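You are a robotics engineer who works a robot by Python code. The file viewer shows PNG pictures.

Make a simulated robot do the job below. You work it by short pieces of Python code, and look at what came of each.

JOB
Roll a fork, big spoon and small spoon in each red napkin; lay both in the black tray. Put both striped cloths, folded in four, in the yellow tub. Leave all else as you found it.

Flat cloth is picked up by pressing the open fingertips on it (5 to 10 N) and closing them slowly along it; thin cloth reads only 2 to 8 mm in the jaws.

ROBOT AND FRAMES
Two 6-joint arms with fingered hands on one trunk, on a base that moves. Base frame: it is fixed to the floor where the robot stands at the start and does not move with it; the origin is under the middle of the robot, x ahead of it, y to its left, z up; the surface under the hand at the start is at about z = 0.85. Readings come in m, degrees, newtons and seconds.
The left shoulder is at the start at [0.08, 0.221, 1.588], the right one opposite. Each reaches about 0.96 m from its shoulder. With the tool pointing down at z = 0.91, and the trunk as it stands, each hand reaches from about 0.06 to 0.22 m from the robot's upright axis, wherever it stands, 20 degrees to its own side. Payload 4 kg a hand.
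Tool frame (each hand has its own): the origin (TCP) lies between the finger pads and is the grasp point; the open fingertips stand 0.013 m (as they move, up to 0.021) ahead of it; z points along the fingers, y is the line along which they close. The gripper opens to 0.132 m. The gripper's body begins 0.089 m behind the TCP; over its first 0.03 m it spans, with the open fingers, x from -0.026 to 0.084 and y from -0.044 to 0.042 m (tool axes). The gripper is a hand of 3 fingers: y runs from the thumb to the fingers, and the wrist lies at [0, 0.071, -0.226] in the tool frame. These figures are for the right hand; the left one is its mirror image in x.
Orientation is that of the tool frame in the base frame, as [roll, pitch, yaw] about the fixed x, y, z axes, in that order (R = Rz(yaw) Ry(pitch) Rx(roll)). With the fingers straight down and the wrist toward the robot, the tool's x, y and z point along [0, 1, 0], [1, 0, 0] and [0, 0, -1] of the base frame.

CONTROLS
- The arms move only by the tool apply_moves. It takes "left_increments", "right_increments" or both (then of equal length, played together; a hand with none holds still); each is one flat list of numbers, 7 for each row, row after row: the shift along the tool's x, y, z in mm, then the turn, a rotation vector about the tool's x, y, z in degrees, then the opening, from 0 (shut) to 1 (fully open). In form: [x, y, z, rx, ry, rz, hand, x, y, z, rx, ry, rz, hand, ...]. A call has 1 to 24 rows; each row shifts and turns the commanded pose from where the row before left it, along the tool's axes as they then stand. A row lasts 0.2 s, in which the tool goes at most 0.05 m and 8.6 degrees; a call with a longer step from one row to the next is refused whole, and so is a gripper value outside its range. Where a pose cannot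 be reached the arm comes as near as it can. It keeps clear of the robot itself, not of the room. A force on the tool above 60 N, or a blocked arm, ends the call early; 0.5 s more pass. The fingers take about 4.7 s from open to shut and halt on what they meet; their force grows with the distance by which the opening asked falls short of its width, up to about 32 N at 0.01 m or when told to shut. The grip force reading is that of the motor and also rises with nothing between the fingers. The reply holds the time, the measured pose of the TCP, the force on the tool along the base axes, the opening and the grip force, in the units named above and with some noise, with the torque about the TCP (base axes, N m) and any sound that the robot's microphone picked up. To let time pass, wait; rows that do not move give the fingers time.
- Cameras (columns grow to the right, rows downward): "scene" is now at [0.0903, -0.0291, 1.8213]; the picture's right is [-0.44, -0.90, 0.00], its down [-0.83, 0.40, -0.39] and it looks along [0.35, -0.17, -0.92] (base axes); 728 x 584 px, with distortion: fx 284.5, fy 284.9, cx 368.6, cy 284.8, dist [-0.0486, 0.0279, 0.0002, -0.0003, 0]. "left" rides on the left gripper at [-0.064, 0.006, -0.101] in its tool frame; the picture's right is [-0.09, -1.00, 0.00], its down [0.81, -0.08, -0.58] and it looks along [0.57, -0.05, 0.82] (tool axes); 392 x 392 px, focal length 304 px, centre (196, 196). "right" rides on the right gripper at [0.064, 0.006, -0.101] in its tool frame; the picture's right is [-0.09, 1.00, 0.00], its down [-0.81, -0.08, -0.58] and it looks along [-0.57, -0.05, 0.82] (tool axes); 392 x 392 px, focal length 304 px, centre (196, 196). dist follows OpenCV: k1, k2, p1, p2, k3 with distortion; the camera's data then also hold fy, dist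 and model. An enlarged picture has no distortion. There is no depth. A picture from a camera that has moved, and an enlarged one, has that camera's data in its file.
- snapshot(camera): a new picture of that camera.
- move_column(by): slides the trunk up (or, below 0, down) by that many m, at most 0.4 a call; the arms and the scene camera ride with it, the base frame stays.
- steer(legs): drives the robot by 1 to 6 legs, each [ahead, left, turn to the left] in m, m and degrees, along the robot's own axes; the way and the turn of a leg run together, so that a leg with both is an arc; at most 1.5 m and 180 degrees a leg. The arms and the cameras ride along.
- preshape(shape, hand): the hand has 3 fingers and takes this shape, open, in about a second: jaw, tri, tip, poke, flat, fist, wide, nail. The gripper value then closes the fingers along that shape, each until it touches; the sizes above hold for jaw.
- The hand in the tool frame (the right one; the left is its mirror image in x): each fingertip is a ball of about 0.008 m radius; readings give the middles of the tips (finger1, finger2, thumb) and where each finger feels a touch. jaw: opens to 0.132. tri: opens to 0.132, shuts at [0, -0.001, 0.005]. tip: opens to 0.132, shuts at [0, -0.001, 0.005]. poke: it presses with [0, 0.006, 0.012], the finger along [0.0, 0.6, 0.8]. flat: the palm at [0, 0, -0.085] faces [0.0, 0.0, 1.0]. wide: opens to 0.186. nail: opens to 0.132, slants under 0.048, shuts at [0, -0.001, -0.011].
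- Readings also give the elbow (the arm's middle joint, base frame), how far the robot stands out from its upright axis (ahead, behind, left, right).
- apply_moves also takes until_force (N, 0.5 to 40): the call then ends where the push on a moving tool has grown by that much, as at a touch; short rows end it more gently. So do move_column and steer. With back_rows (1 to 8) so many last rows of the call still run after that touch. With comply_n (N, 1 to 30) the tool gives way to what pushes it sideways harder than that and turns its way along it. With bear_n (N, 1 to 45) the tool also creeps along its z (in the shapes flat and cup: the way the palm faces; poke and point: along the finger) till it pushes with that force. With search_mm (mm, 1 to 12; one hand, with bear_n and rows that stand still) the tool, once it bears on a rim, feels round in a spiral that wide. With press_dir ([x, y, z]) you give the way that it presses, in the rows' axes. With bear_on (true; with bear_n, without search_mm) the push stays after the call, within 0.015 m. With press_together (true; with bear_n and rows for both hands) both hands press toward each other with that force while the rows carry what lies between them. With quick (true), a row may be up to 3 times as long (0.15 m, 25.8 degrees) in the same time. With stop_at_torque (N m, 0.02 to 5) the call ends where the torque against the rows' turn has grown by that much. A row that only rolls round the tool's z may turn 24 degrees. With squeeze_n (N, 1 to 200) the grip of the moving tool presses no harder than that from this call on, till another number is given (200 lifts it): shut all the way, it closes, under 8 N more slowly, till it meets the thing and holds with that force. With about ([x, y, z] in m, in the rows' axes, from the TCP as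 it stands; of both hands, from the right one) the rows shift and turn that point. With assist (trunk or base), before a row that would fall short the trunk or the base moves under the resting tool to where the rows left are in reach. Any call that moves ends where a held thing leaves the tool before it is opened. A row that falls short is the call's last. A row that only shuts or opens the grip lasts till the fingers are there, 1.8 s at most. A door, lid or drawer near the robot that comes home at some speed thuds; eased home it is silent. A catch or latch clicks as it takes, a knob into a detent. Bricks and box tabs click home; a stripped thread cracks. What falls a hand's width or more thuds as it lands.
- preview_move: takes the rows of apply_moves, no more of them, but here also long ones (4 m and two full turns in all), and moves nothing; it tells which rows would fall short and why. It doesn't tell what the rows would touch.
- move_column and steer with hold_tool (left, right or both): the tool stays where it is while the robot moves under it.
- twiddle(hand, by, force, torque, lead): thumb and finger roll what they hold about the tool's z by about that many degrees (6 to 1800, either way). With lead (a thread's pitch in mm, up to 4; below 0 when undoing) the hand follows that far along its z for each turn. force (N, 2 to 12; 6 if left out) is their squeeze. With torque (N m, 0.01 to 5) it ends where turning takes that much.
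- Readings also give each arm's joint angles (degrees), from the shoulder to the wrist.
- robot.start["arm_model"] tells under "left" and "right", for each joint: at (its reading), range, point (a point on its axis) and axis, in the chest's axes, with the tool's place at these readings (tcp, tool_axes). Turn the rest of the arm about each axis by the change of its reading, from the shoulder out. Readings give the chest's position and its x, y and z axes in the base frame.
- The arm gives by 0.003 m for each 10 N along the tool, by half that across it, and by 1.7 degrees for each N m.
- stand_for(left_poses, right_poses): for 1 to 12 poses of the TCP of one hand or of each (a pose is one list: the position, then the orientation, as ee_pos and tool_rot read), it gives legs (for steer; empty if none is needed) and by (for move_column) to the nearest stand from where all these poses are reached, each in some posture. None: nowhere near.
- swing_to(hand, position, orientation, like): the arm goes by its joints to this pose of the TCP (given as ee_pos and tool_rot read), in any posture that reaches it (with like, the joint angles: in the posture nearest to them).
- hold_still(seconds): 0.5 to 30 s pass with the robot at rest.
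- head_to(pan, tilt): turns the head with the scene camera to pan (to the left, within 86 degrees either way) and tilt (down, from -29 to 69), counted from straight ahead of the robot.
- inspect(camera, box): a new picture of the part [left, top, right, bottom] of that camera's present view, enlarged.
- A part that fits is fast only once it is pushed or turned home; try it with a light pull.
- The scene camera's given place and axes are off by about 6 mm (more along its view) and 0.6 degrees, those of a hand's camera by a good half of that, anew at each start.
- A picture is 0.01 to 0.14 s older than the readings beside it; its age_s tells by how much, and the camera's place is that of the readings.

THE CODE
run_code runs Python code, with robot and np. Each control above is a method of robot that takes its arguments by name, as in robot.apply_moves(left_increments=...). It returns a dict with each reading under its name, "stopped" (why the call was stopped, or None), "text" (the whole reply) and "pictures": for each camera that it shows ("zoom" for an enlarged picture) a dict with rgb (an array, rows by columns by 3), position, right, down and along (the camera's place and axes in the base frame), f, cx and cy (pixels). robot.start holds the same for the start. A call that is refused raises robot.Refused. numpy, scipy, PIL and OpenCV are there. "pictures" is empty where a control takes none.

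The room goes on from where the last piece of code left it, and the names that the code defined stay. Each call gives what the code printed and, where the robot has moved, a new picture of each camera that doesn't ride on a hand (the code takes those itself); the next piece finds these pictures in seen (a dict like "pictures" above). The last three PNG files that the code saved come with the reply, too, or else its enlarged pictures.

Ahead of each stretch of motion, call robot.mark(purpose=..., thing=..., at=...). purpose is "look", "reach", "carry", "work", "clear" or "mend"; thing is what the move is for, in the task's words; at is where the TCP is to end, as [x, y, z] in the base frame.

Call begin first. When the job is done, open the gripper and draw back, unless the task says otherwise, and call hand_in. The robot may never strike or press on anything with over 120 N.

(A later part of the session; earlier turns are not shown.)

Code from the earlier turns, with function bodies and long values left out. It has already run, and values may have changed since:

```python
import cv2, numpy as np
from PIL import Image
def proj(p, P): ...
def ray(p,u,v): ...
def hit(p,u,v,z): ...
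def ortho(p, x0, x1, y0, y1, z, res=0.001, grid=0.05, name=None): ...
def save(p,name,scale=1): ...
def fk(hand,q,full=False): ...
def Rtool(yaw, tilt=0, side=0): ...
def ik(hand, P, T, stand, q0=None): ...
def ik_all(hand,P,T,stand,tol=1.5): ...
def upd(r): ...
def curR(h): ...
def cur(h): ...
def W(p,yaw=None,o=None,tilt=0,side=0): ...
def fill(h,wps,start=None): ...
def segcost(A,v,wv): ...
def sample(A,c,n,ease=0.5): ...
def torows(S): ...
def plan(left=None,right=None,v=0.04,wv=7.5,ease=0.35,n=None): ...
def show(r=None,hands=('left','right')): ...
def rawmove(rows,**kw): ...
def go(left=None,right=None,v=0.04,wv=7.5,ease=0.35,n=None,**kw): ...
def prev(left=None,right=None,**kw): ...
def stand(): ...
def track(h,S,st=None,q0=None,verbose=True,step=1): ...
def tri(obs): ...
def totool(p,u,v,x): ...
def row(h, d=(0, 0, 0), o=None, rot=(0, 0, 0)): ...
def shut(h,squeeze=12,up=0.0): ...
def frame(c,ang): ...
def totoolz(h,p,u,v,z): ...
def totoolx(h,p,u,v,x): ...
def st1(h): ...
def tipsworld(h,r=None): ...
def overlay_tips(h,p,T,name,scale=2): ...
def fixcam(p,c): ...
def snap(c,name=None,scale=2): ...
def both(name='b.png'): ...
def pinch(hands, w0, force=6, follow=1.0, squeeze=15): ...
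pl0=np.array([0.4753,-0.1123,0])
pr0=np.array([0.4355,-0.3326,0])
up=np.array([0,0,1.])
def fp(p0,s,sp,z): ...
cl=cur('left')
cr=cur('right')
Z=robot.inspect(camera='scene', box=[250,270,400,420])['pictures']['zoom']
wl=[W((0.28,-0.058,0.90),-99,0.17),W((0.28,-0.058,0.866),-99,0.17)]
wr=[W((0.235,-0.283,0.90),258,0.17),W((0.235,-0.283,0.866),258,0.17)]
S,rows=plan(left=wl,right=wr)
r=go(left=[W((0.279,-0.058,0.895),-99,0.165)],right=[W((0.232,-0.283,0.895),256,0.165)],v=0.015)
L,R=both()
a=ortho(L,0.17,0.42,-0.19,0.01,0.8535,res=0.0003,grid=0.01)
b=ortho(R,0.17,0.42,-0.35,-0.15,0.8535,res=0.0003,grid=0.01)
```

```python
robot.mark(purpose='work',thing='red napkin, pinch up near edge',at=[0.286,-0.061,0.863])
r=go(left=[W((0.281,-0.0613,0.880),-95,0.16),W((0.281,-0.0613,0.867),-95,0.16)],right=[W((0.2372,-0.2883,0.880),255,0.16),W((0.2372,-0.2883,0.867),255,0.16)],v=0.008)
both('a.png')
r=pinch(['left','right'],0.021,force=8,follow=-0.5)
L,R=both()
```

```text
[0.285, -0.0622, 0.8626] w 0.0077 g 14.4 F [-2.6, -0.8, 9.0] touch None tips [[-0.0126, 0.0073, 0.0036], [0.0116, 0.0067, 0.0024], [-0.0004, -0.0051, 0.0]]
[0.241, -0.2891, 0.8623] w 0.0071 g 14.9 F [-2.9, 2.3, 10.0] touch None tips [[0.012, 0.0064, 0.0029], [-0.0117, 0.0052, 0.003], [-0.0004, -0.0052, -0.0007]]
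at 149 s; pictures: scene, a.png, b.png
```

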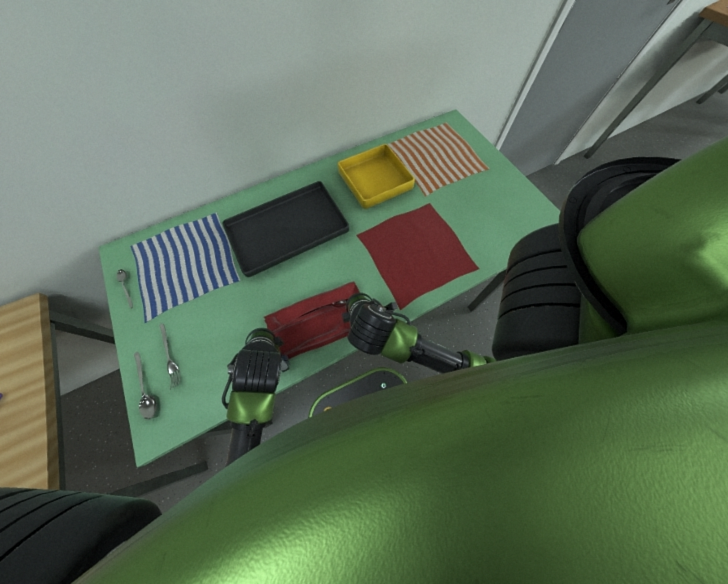

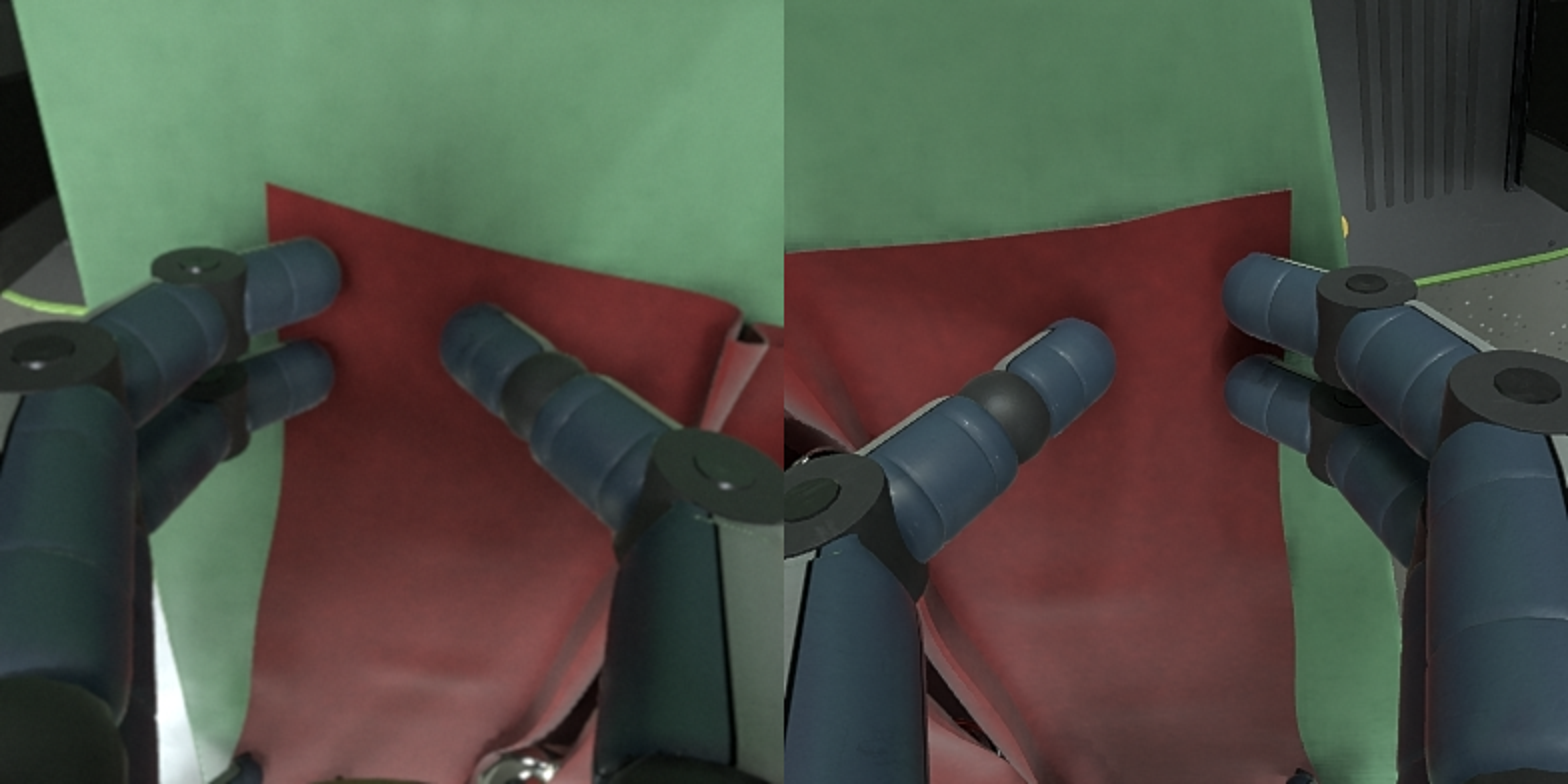

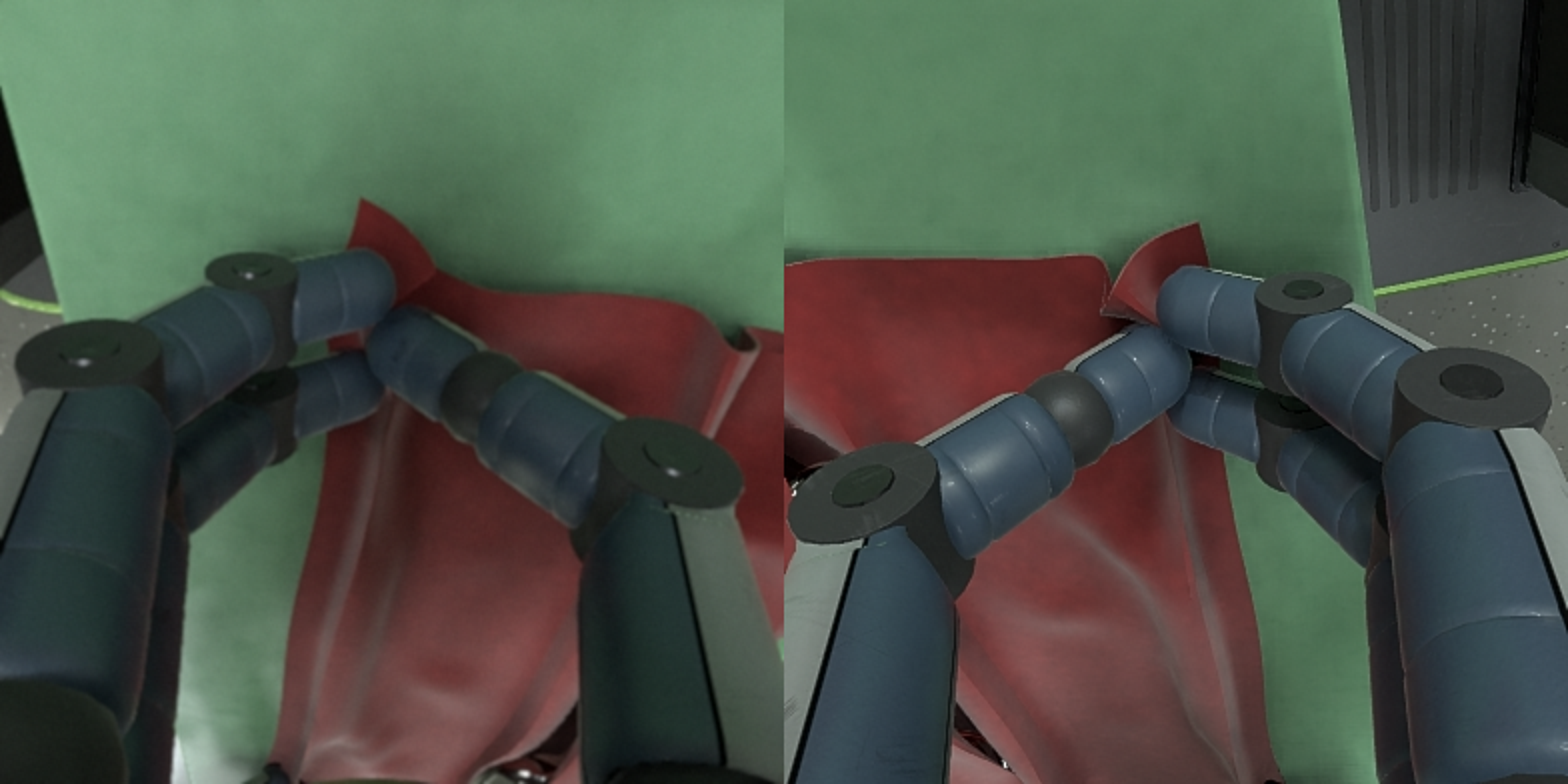

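```python
robot.mark(purpose='work',thing='red napkin, wind over the bundle',at=[0.437,-0.085,0.89])
u=np.array([np.cos(np.radians(-10)),np.sin(np.radians(-10)),0]); w=np.array([-u[1],u[0],0])
hl=np.array([0.285,-0.0622,0])+0.078*u; hr=np.array([0.241,-0.2891,0])+0.085*u
def ap(h0,s,h,sp): return h0+s*u+sp*w+(0.8655+h)*up
arc=[(-0.076,0.030),(-0.046,0.072),(0.0,0.090),(0.04,0.078),(0.062,0.052)]
wl=[W(ap(hl,s,h,0.003),-97,tilt=t) for (s,h),t in zip(arc,(0,0,3,12,22))]
wr=[W(ap(hr,s-(0.005 if s<-0.05 else 0),h,-0.003),258,tilt=t) for (s,h),t in zip(arc,(0,0,3,12,22))]
S,rows=plan(left=wl,right=wr,v=0.014)
e1,Q=track('left',S['left'][::3],verbose=False); e2,Q2=track('right',S['right'][::3],verbose=False); print(e1,e2,Q.round()[:,[3,5,6]].T)
if max(e1,e2)<2:
    r=rawmove(rows); st1('left'); st1('right')
    L,R=both()
    Z=robot.inspect(camera='scene', box=[240,250,390,400])['pictures']['zoom']; save(Z,'a.png')
```

```text
2.078886904999956e-12 1.980755152002935e-11 [[ 136.  141.  144.  141.  130.  119.]
 [ -71.  -75.  -82.  -91.  -99. -103.]
 [-144. -150. -155. -162. -166. -167.]]
[0.425, -0.0839, 0.9145] w 0.0068 g 14.7 F [-0.1, -4.2, 0.4] touch None tips [[-0.0126, 0.0073, 0.0036], [0.0116, 0.0067, 0.0024], [-0.0002, -0.0046, 0.0013]]
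[0.3878, -0.3171, 0.9142] w 0.005 g 14.6 F [0.1, 4.6, -0.2] touch None tips [[0.012, 0.0064, 0.0029], [-0.012, 0.0044, 0.0034], [-0.0001, -0.0056, 0.001]]
at 153 s; pictures: scene, b.png, a.png
```

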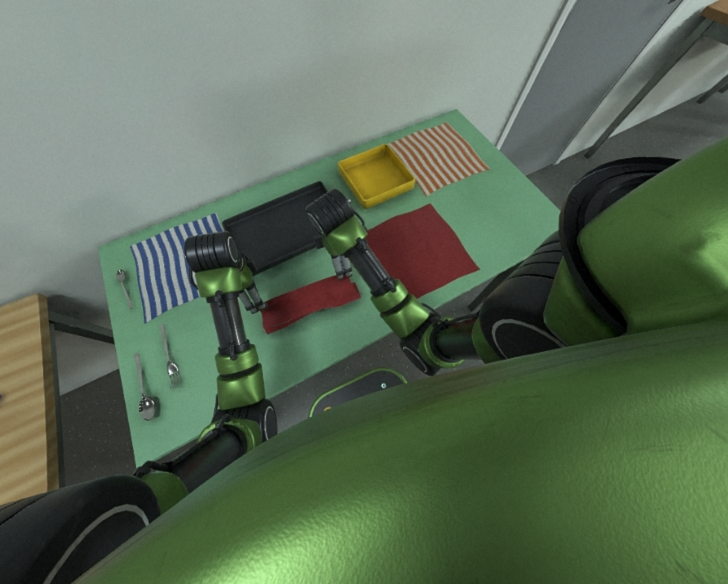

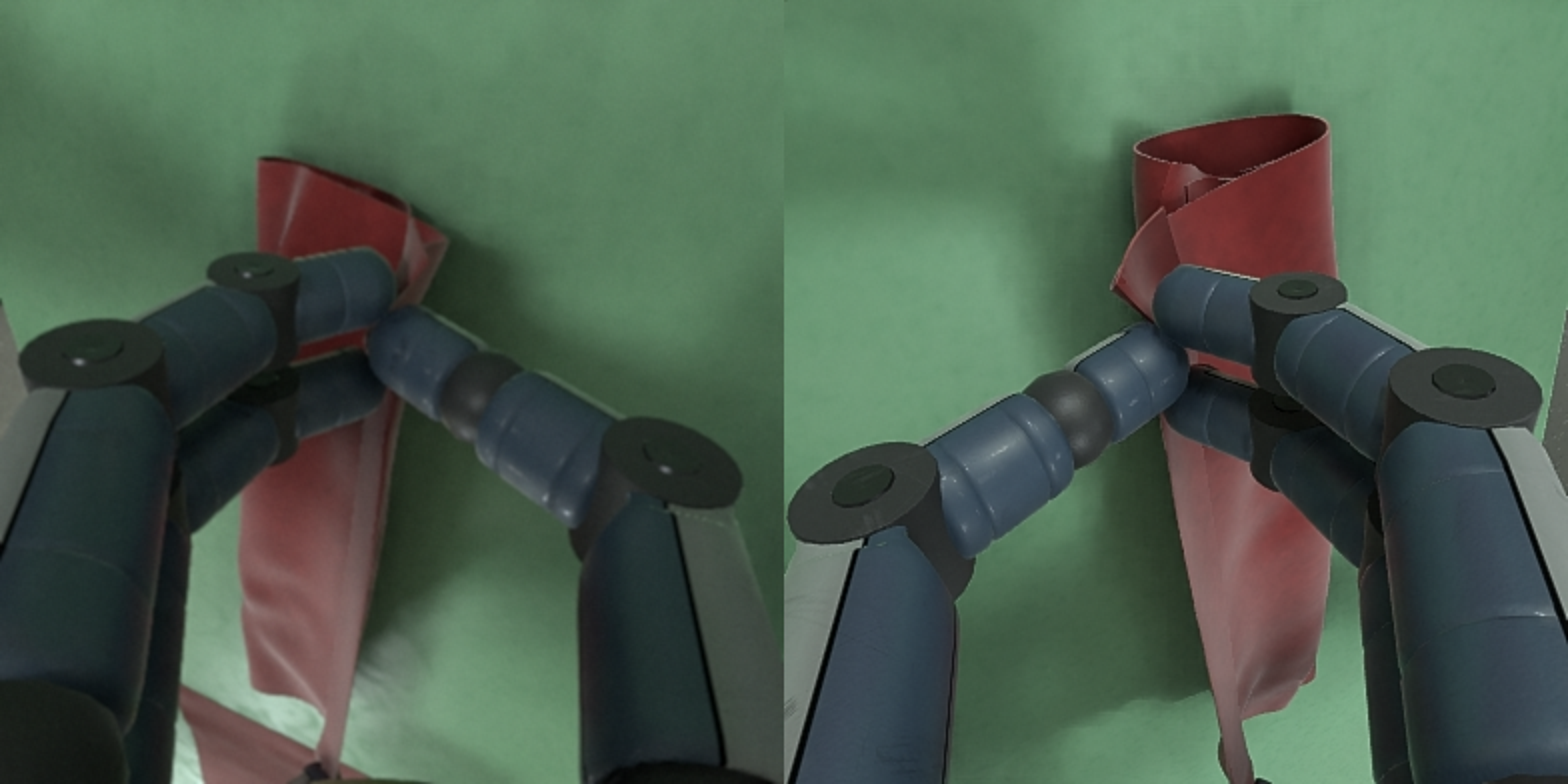

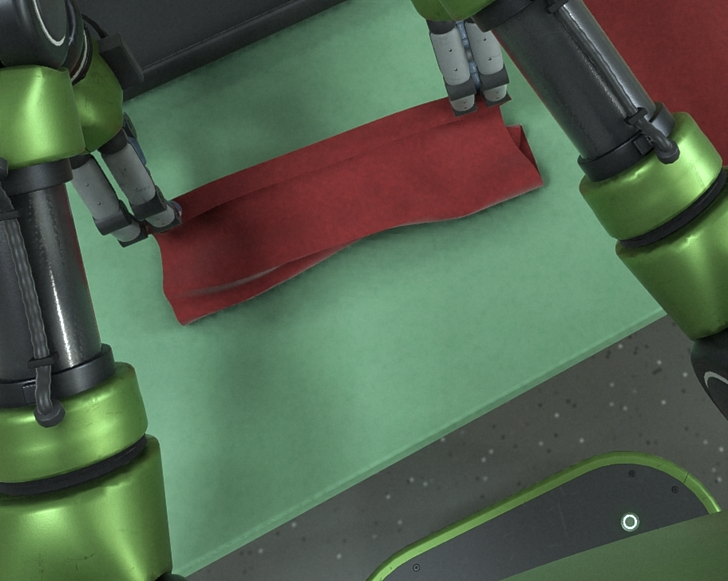

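```python
for nm,p,uu,vv in (('R far',R,1135-784,150),('R near',R,1330-784,130),('L near',L,259,158),('L far',L,412,205)):
    print(nm,hit(p,uu/2,vv/2,0.860))
print(hl,hr)
ortho(Z,0.26,0.50,-0.38,-0.02,0.86,res=0.0004,grid=0.02,name='c.png')
A=robot.inspect(camera='right', box=[140,40,300,200])['pictures']['zoom']; B=robot.inspect(camera='left', box=[100,50,260,210])['pictures']['zoom']
Image.fromarray(np.hstack([B['rgb'],A['rgb']])).resize((1568,784),Image.BICUBIC).save('b.png')
```

```text
R far [ 0.3674 -0.3414  0.86  ]
R near [ 0.3134 -0.3252  0.86  ]
L near [ 0.3634 -0.0617  0.86  ]
L far [ 0.4091 -0.071   0.86  ]
[ 0.3618 -0.0757  0.    ] [ 0.3247 -0.3039  0.    ]
at 157 s; pictures: c.png, b.png
```

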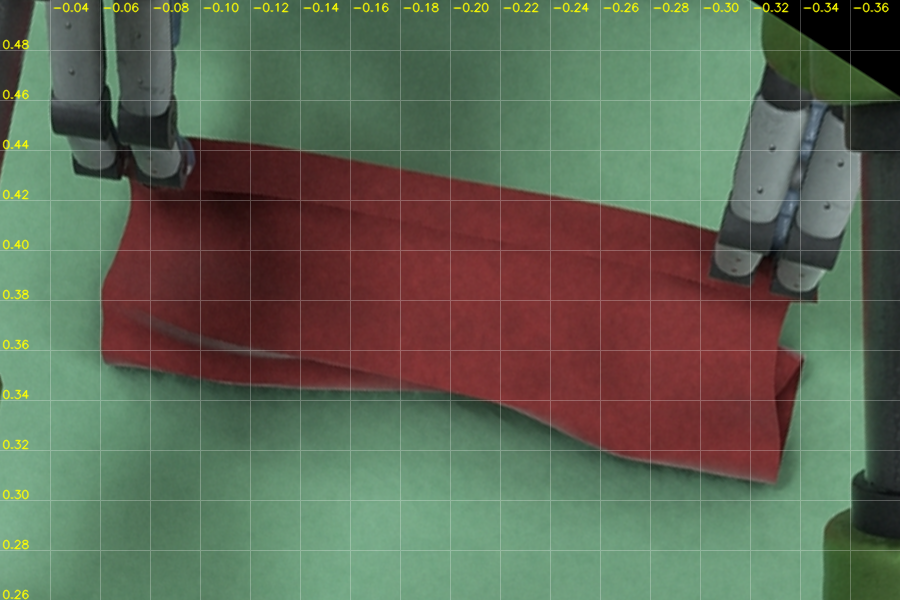

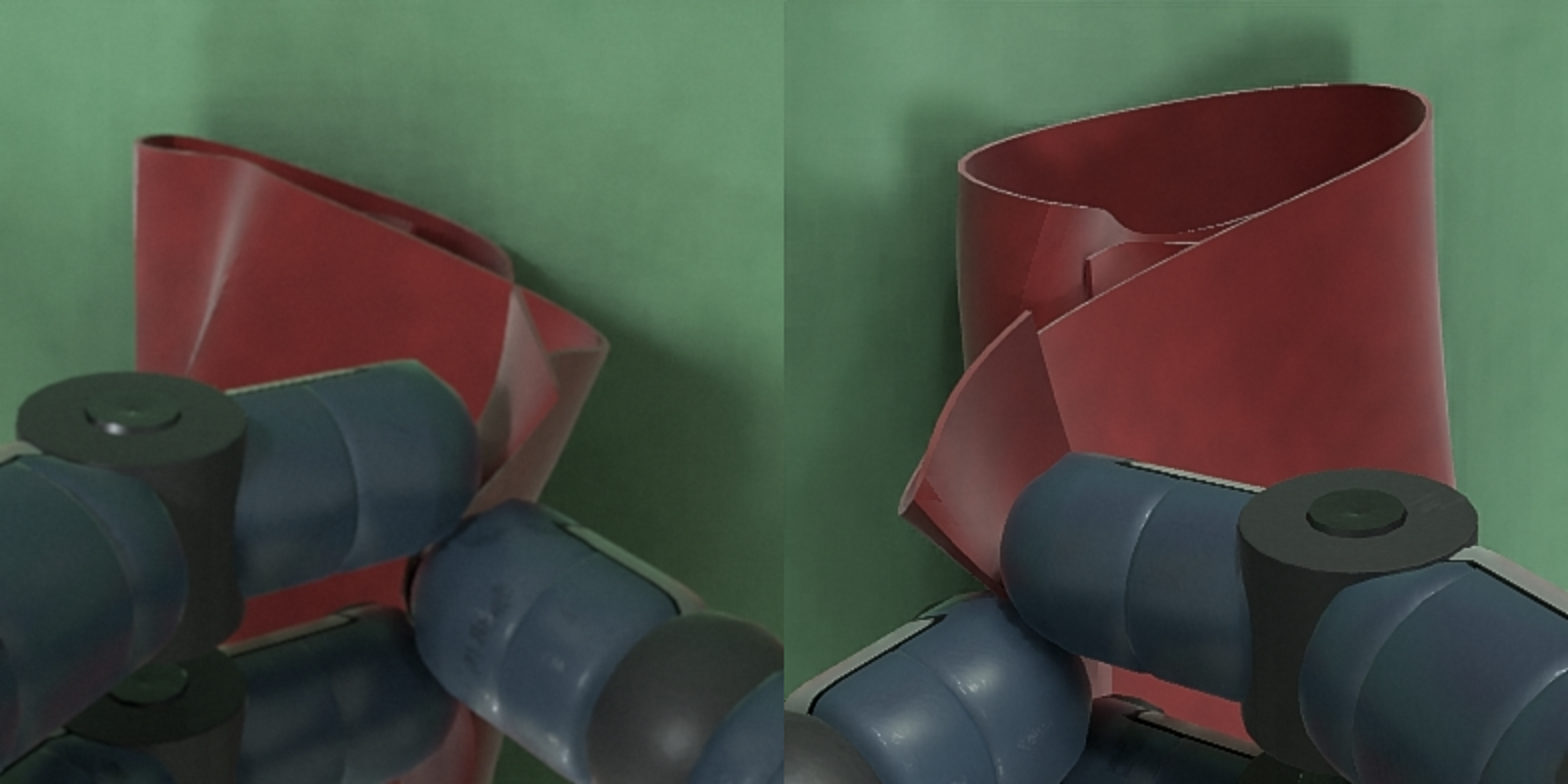

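```python
r=go(left=[W(ap(hl,0.080,0.030,0.001),-97,tilt=28),W(ap(hl,0.090,0.010,0.001),-97,tilt=32)],right=[W(ap(hr,0.078,0.030,-0.001),258,tilt=28),W(ap(hr,0.086,0.010,-0.001),258,tilt=32)],v=0.008)
show(r)
L,R=both()
Z=robot.inspect(camera='scene', box=[240,250,390,400])['pictures']['zoom']; ortho(Z,0.26,0.50,-0.38,-0.02,0.865,res=0.0004,grid=0.02,name='c.png')
```

```text
t 162.2 stopped: None | base [-0.028, -0.153, -7.0] chest z 1.3793
  left [ 0.4513 -0.0897  0.8745] [-96.7  32.2  -0.4] w 0.0068 g 14.6 F [0.5, -2.6, 1.1] q [-12.5, 12.9, 0.0, 97.2, -2.0, -102.4, -168.0]
  right [ 0.4088 -0.32    0.8755] [258.   31.9   0.2] w 0.005 g 14.9 F [0.1, 2.6, -0.7] q [-13.9, 11.1, 0.0, 99.9, -2.9, -103.2, -162.0]
at 162 s; pictures: scene, b.png, c.png
```

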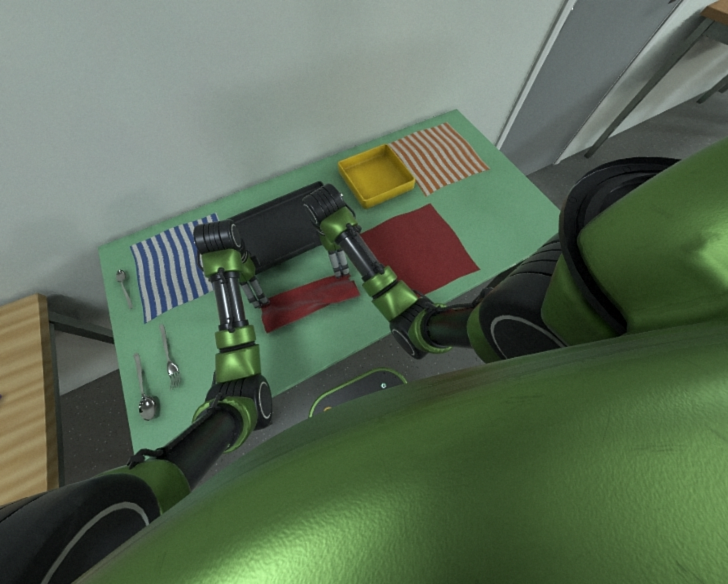

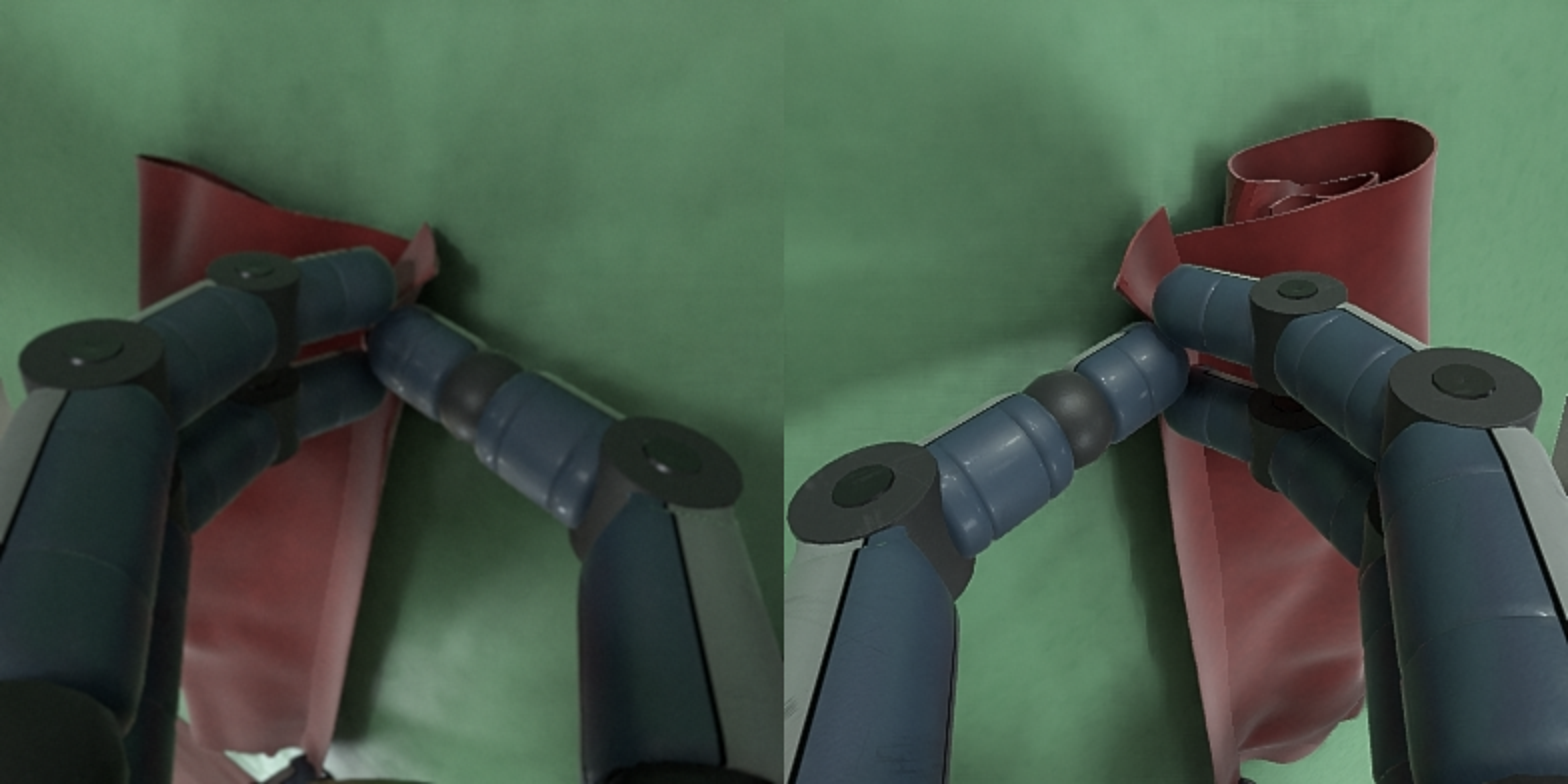

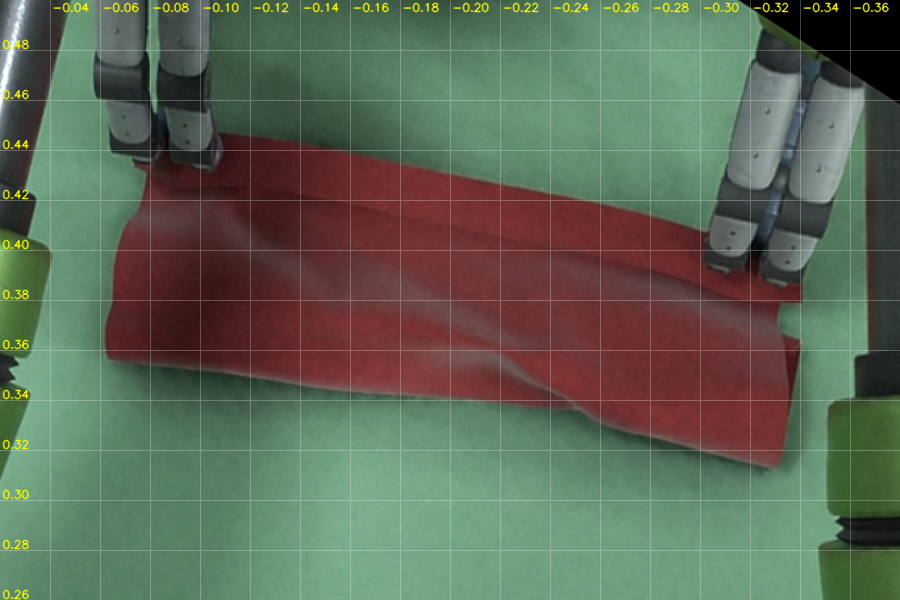

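```python
r=go(left=[W(ap(hl,0.099,0.010,0.0),-97,tilt=32)],right=[W(ap(hr,0.090,0.010,0.0),258,tilt=32)],v=0.005)
robot.mark(purpose='clear',thing='red napkin',at=[0.45,-0.09,0.915])
r=rawmove({h:np.array([row(h,(0,0,0.003),o=0.08),row(h,(0,0,0.003),o=0.15),row(h,o=0.15)]) for h in ('left','right')})
cl=cur('left'); cr=cur('right')
r=go(left=[W(cl[:3]+[0.004,0,0.015],-97,0.2,tilt=28),W(cl[:3]+[-0.01,0,0.05],-97,0.3,tilt=12)],right=[W(cr[:3]+[0.004,0,0.015],258,0.2,tilt=28),W(cr[:3]+[-0.01,0,0.05],258,0.3,tilt=12)],v=0.012,wv=5)
L,R=both()
Z=robot.inspect(camera='scene', box=[240,250,390,400])['pictures']['zoom']; ortho(Z,0.26,0.50,-0.38,-0.02,0.862,res=0.0004,grid=0.02,name='c.png')
```

```text
at 167 s; pictures: scene, b.png, c.png
```

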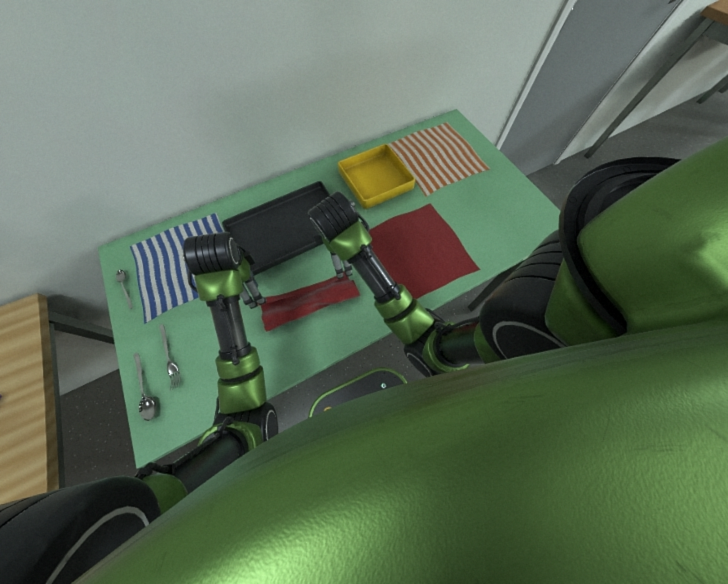

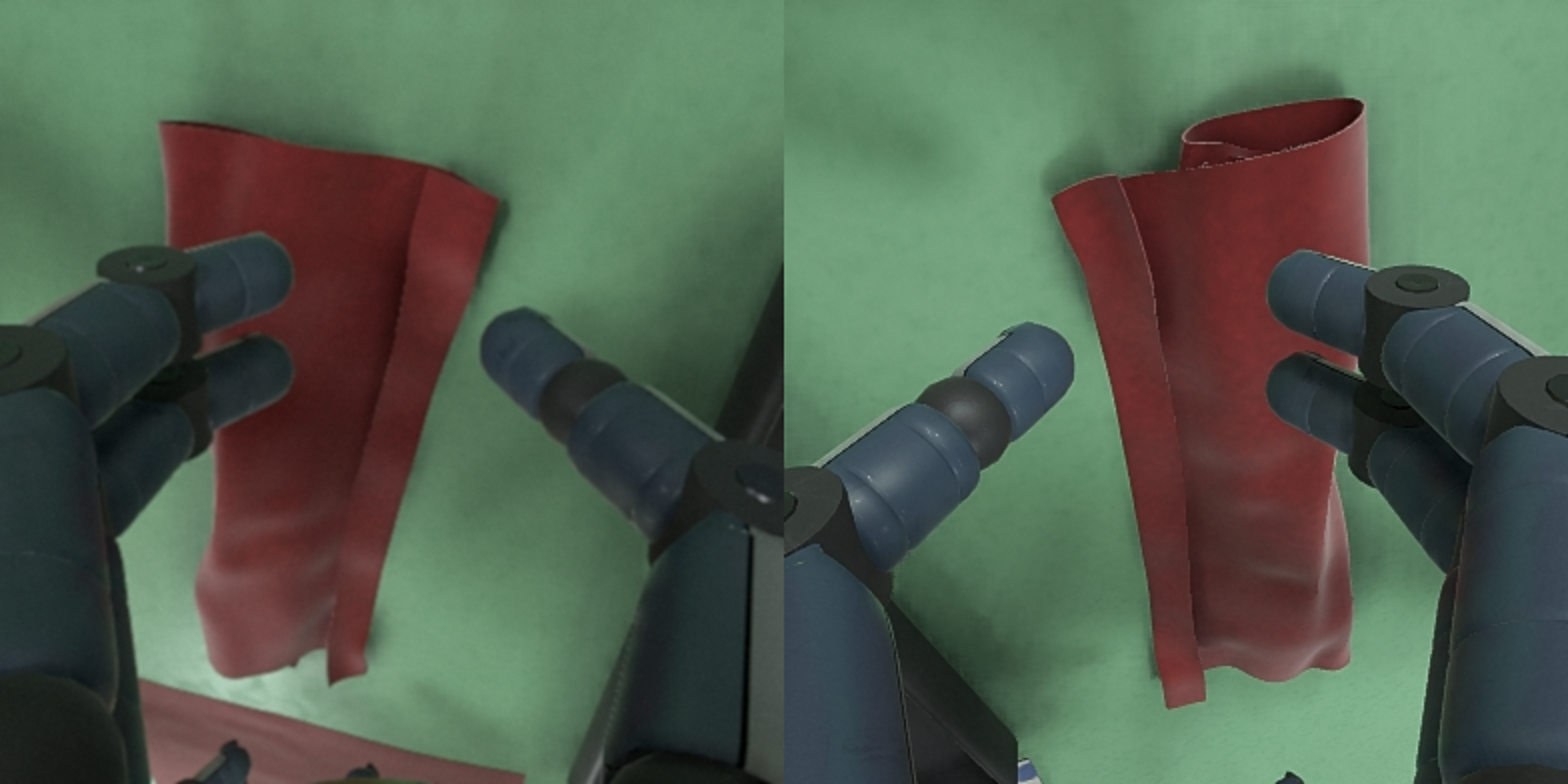

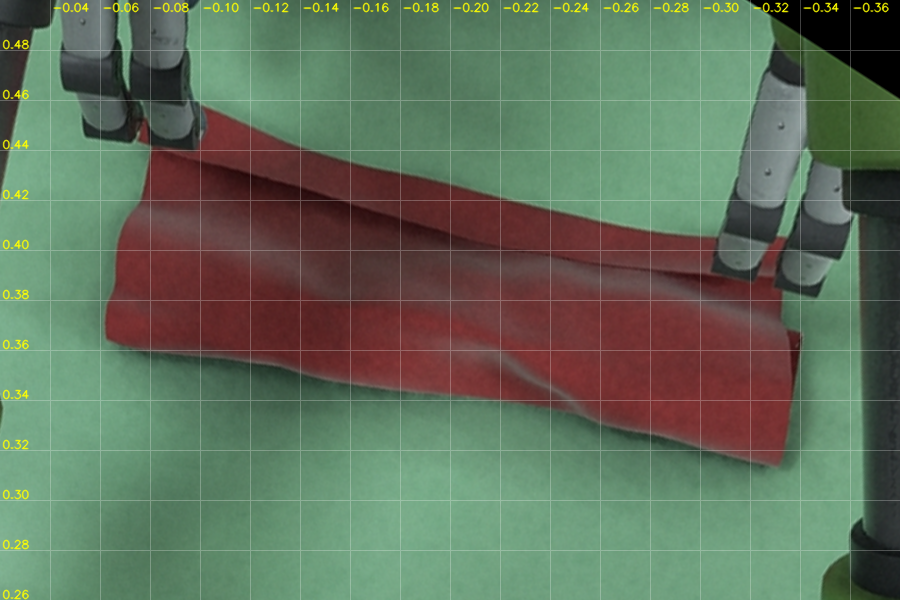

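```python
robot.mark(purpose='reach',thing='first napkin roll',at=[0.367,-0.218,0.869])
wl=[W((0.44,0.03,0.93),-55,0.3),W((0.44,0.17,0.92),-8,0.3)]
wr=[W((0.385,-0.26,0.925),259,0.39,tilt=4),W((0.367,-0.218,0.90),260.3,0.40)]
S,rows=plan(left=wl,right=wr)
e1,Q=track('left',S['left'][::3],verbose=False); e2,Q2=track('right',S['right'][::3],verbose=False); print(e1,e2,Q.round()[:,[3,5,6]].T)
if max(e1,e2)<2:
    r=rawmove(rows); show(r)
    R=snap('right','b.png')
    ortho(R,0.30,0.46,-0.31,-0.11,0.862,res=0.00025,grid=0.01,name='a.png')
```

```text
2.920926642067595e-12 1.2471032239586922e-11 [[ 118.  124.  128.  127.  124.  120.]
 [ -96.  -93.  -91.  -96. -101. -104.]
 [-167. -159. -147. -136. -127. -121.]]
t 170.5 stopped: None | base [-0.028, -0.153, -7.0] chest z 1.3793
  left [0.4393 0.1704 0.9212] [-8.2 -0.2 -0. ] w 0.04 g 0.0 F [-0.3, -0.6, 0.2] q [14.4, 0.1, 0.0, 120.8, -39.8, -104.0, -121.6]
  right [ 0.3661 -0.2173  0.9007] [260.3   0.1  -0. ] w 0.0518 g 0.1 F [-0.1, -0.3, 0.0] q [-40.5, -5.3, 0.0, 122.9, -26.1, -86.5, -142.5]
at 170 s; pictures: scene, b.png, a.png
```

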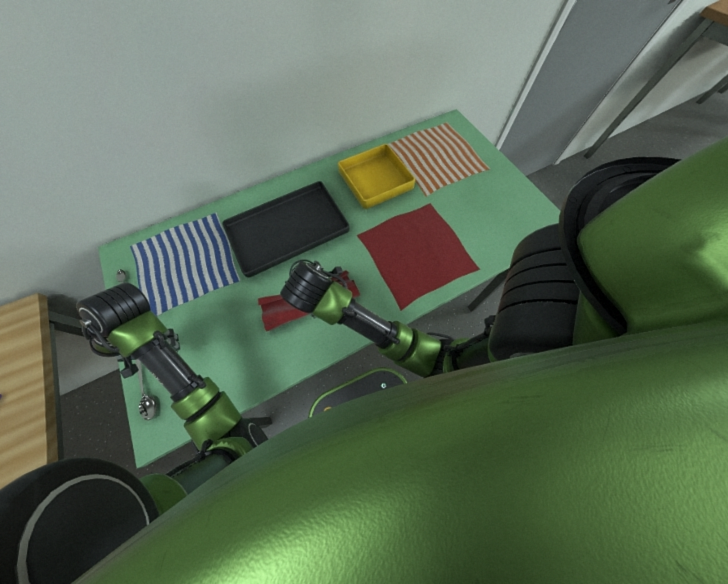

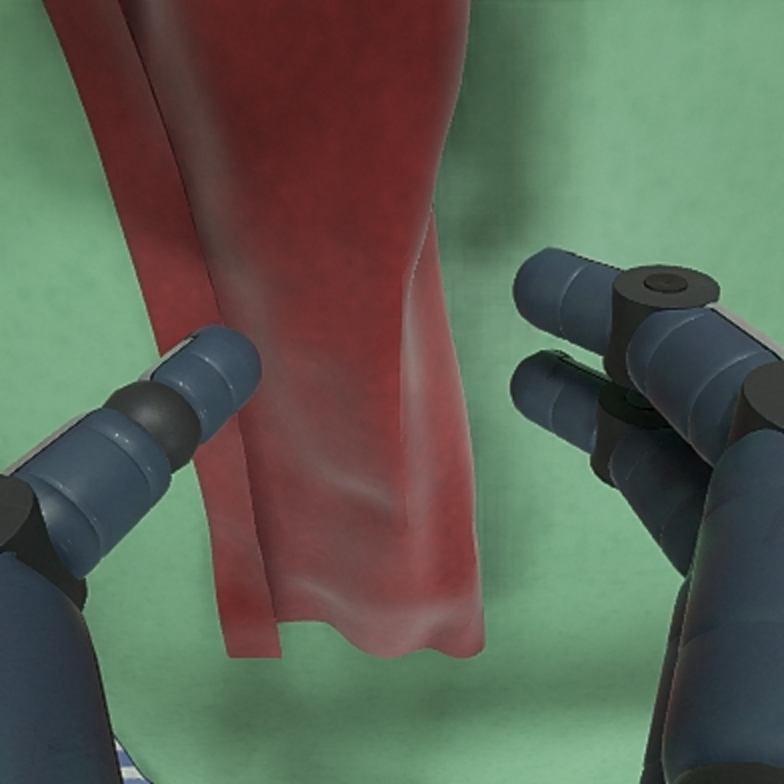

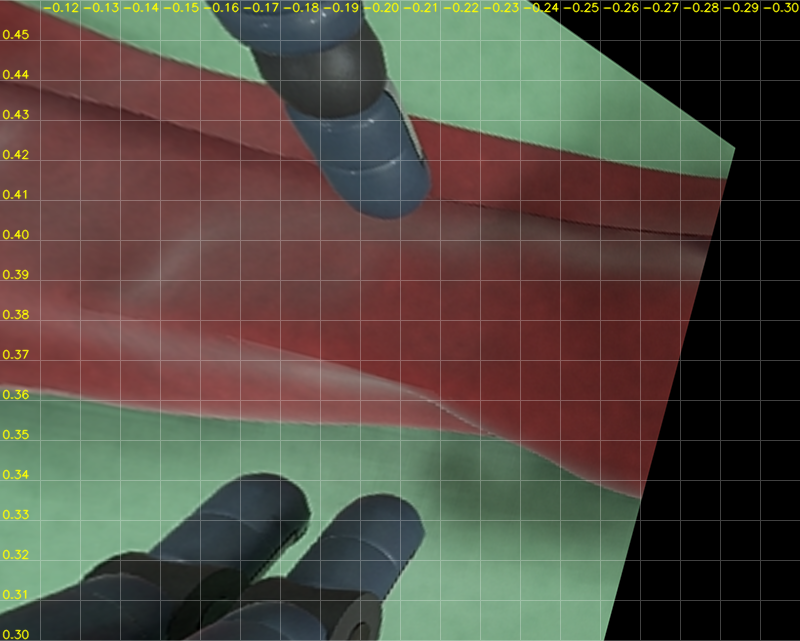

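```python
r=go(right=[W((0.3735,-0.218,0.885),260.3,0.36),W((0.3735,-0.218,0.869),260.3,0.36)],v=0.006,until_force=4); st1('right')
R=snap('right','a.png')
r=shut('right',12)
R=snap('right','b.png')
Z=robot.inspect(camera='scene', box=[240,240,390,360])['pictures']['zoom']; save(Z,'c.png')
```

```text
[0.3738, -0.2188, 0.8688] w 0.0474 g 0.0 F [0.0, -0.2, 0.1] touch None tips [[0.0118, 0.0321, 0.0063], [-0.012, 0.0327, 0.0044], [-0.0002, -0.0327, 0.0045]]
right w 0.0019 g 4.9 F [-0.2, -0.4, 2.7] touch [None, None, [-0.0017, -0.0035, 0.0103]] tips [[0.0118, 0.0103, 0.0053], [-0.0122, 0.0096, 0.0058], [0.0002, -0.0087, 0.0036]]
at 176 s; pictures: scene, a.png, b.png, c.png
```

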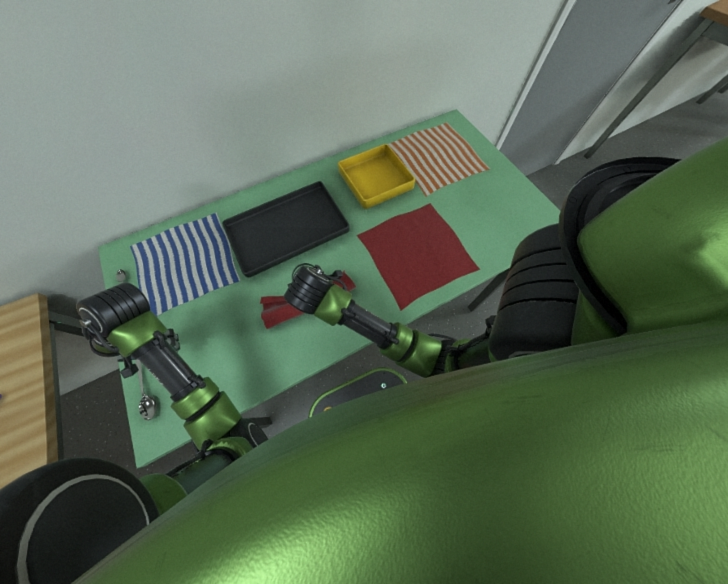

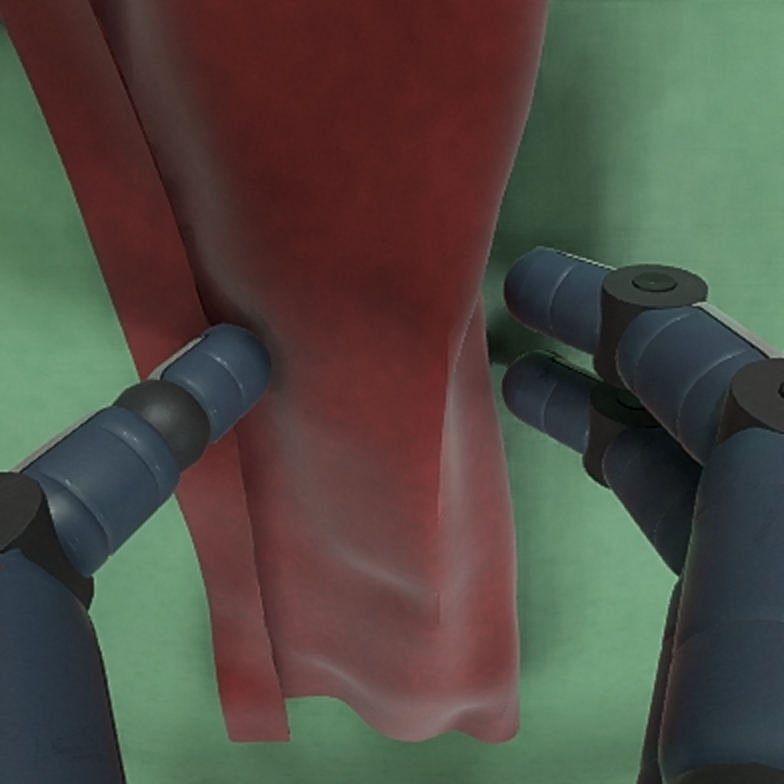

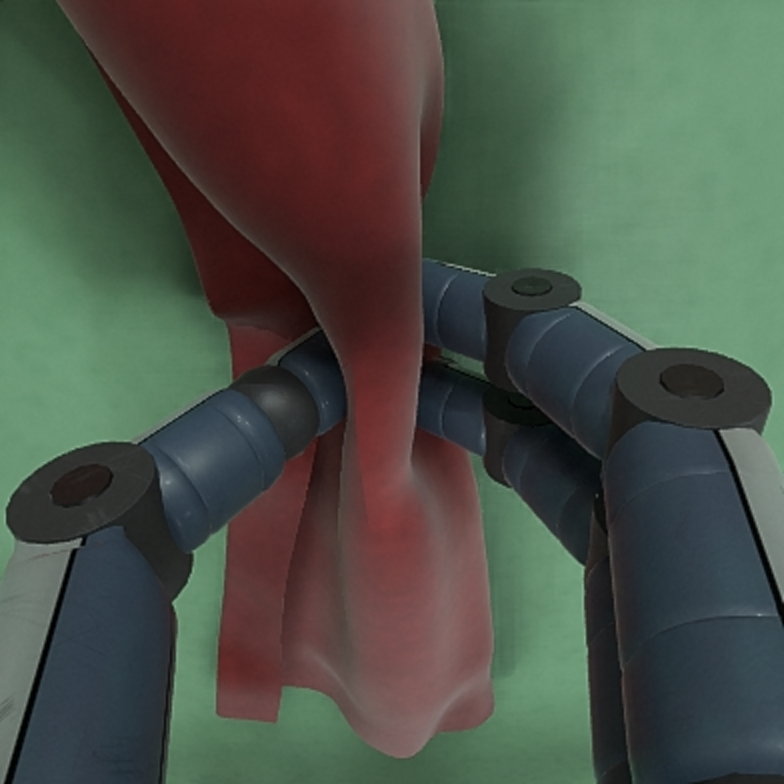

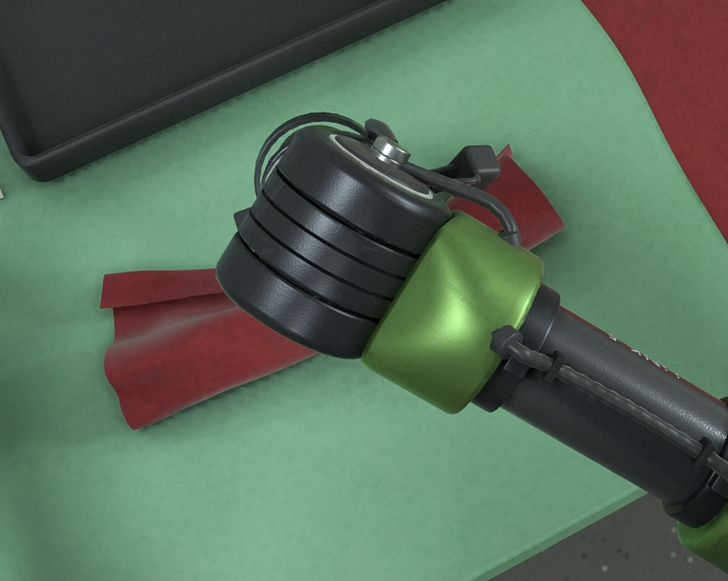

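```python
r=rawmove({'right':np.array([row('right',o=0)]*2)},squeeze_n=16); st1('right')
robot.mark(purpose='carry',thing='first napkin roll',at=[0.69,-0.27,0.875])
c=cur('right')
r=go(right=[W((c[0],c[1],0.885))],v=0.003); st1('right')
R=snap('right','b.png')
Z=robot.inspect(camera='scene', box=[240,240,390,360])['pictures']['zoom']; save(Z,'c.png')
```

```text
[0.3739, -0.2187, 0.8695] w 0.0022 g 4.7 F [0.2, -0.3, 2.6] touch [None, None, [-0.0006, -0.0043, 0.0107]] tips [[0.0118, 0.0103, 0.0053], [-0.0122, 0.0096, 0.0058], [0.0002, -0.0087, 0.0036]]
[0.3742, -0.2186, 0.8841] w 0.0015 g 16.1 F [-0.5, -0.3, -1.6] touch [None, [-0.012, 0.0028, 0.0004], None] tips [[0.0123, 0.0082, 0.0042], [-0.0127, 0.0077, 0.0051], [0.0002, -0.0071, 0.0032]]
at 180 s; pictures: scene, b.png, c.png
```

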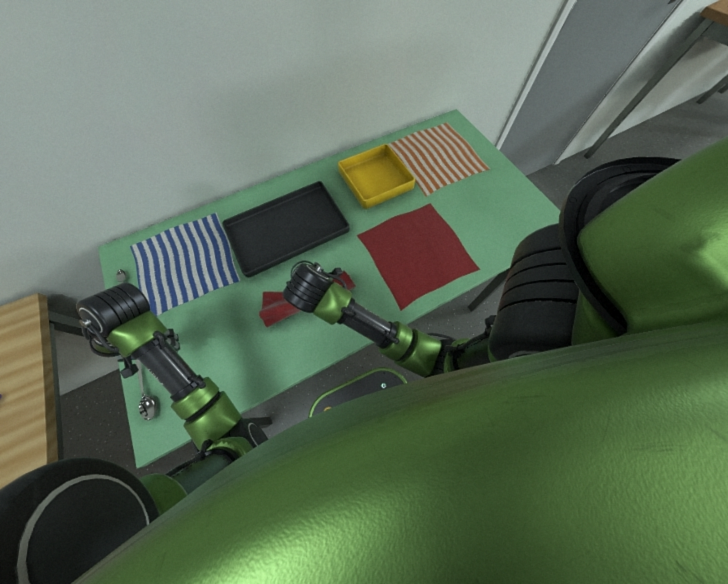

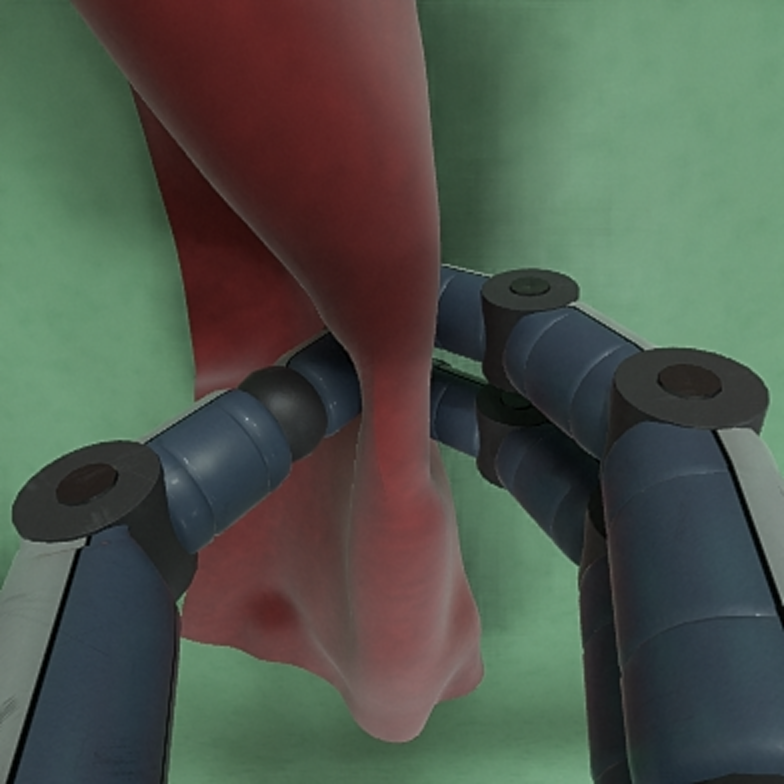

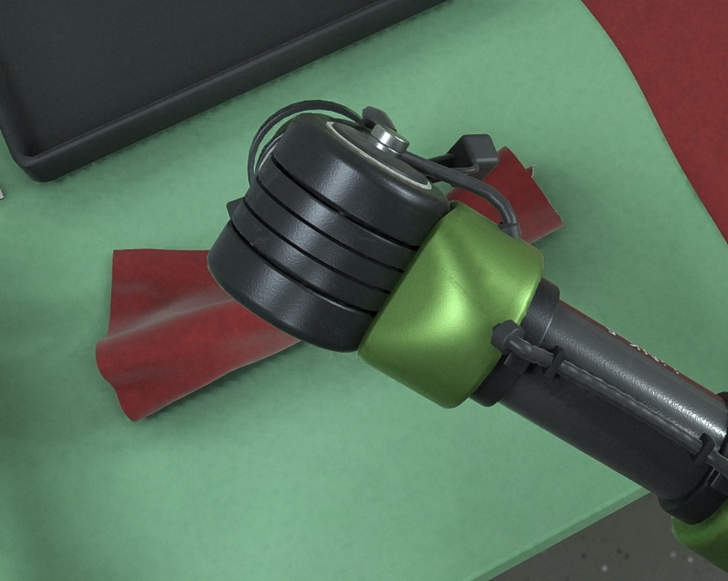

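```python
c=cur('right')
r=go(right=[W((c[0]+0.01,c[1]-0.001,0.915)),W((c[0]+0.05,c[1]-0.006,0.945),262)],v=0.008); st1('right'); print(r['right_wrist_torque'])
R=snap('right','b.png')
Z=robot.inspect(camera='scene', box=[220,215,380,345])['pictures']['zoom']; save(Z,'c.png')
```

```text
[0.4236, -0.2237, 0.9448] w 0.0015 g 16.5 F [-0.7, -0.8, -1.2] touch [None, [-0.0112, 0.0029, 0.0009], None] tips [[0.0123, 0.0082, 0.0042], [-0.0127, 0.0077, 0.0051], [0.0005, -0.0062, 0.0038]]
[0.1, -0.12, 0.02]
at 183 s; pictures: scene, b.png, c.png
```

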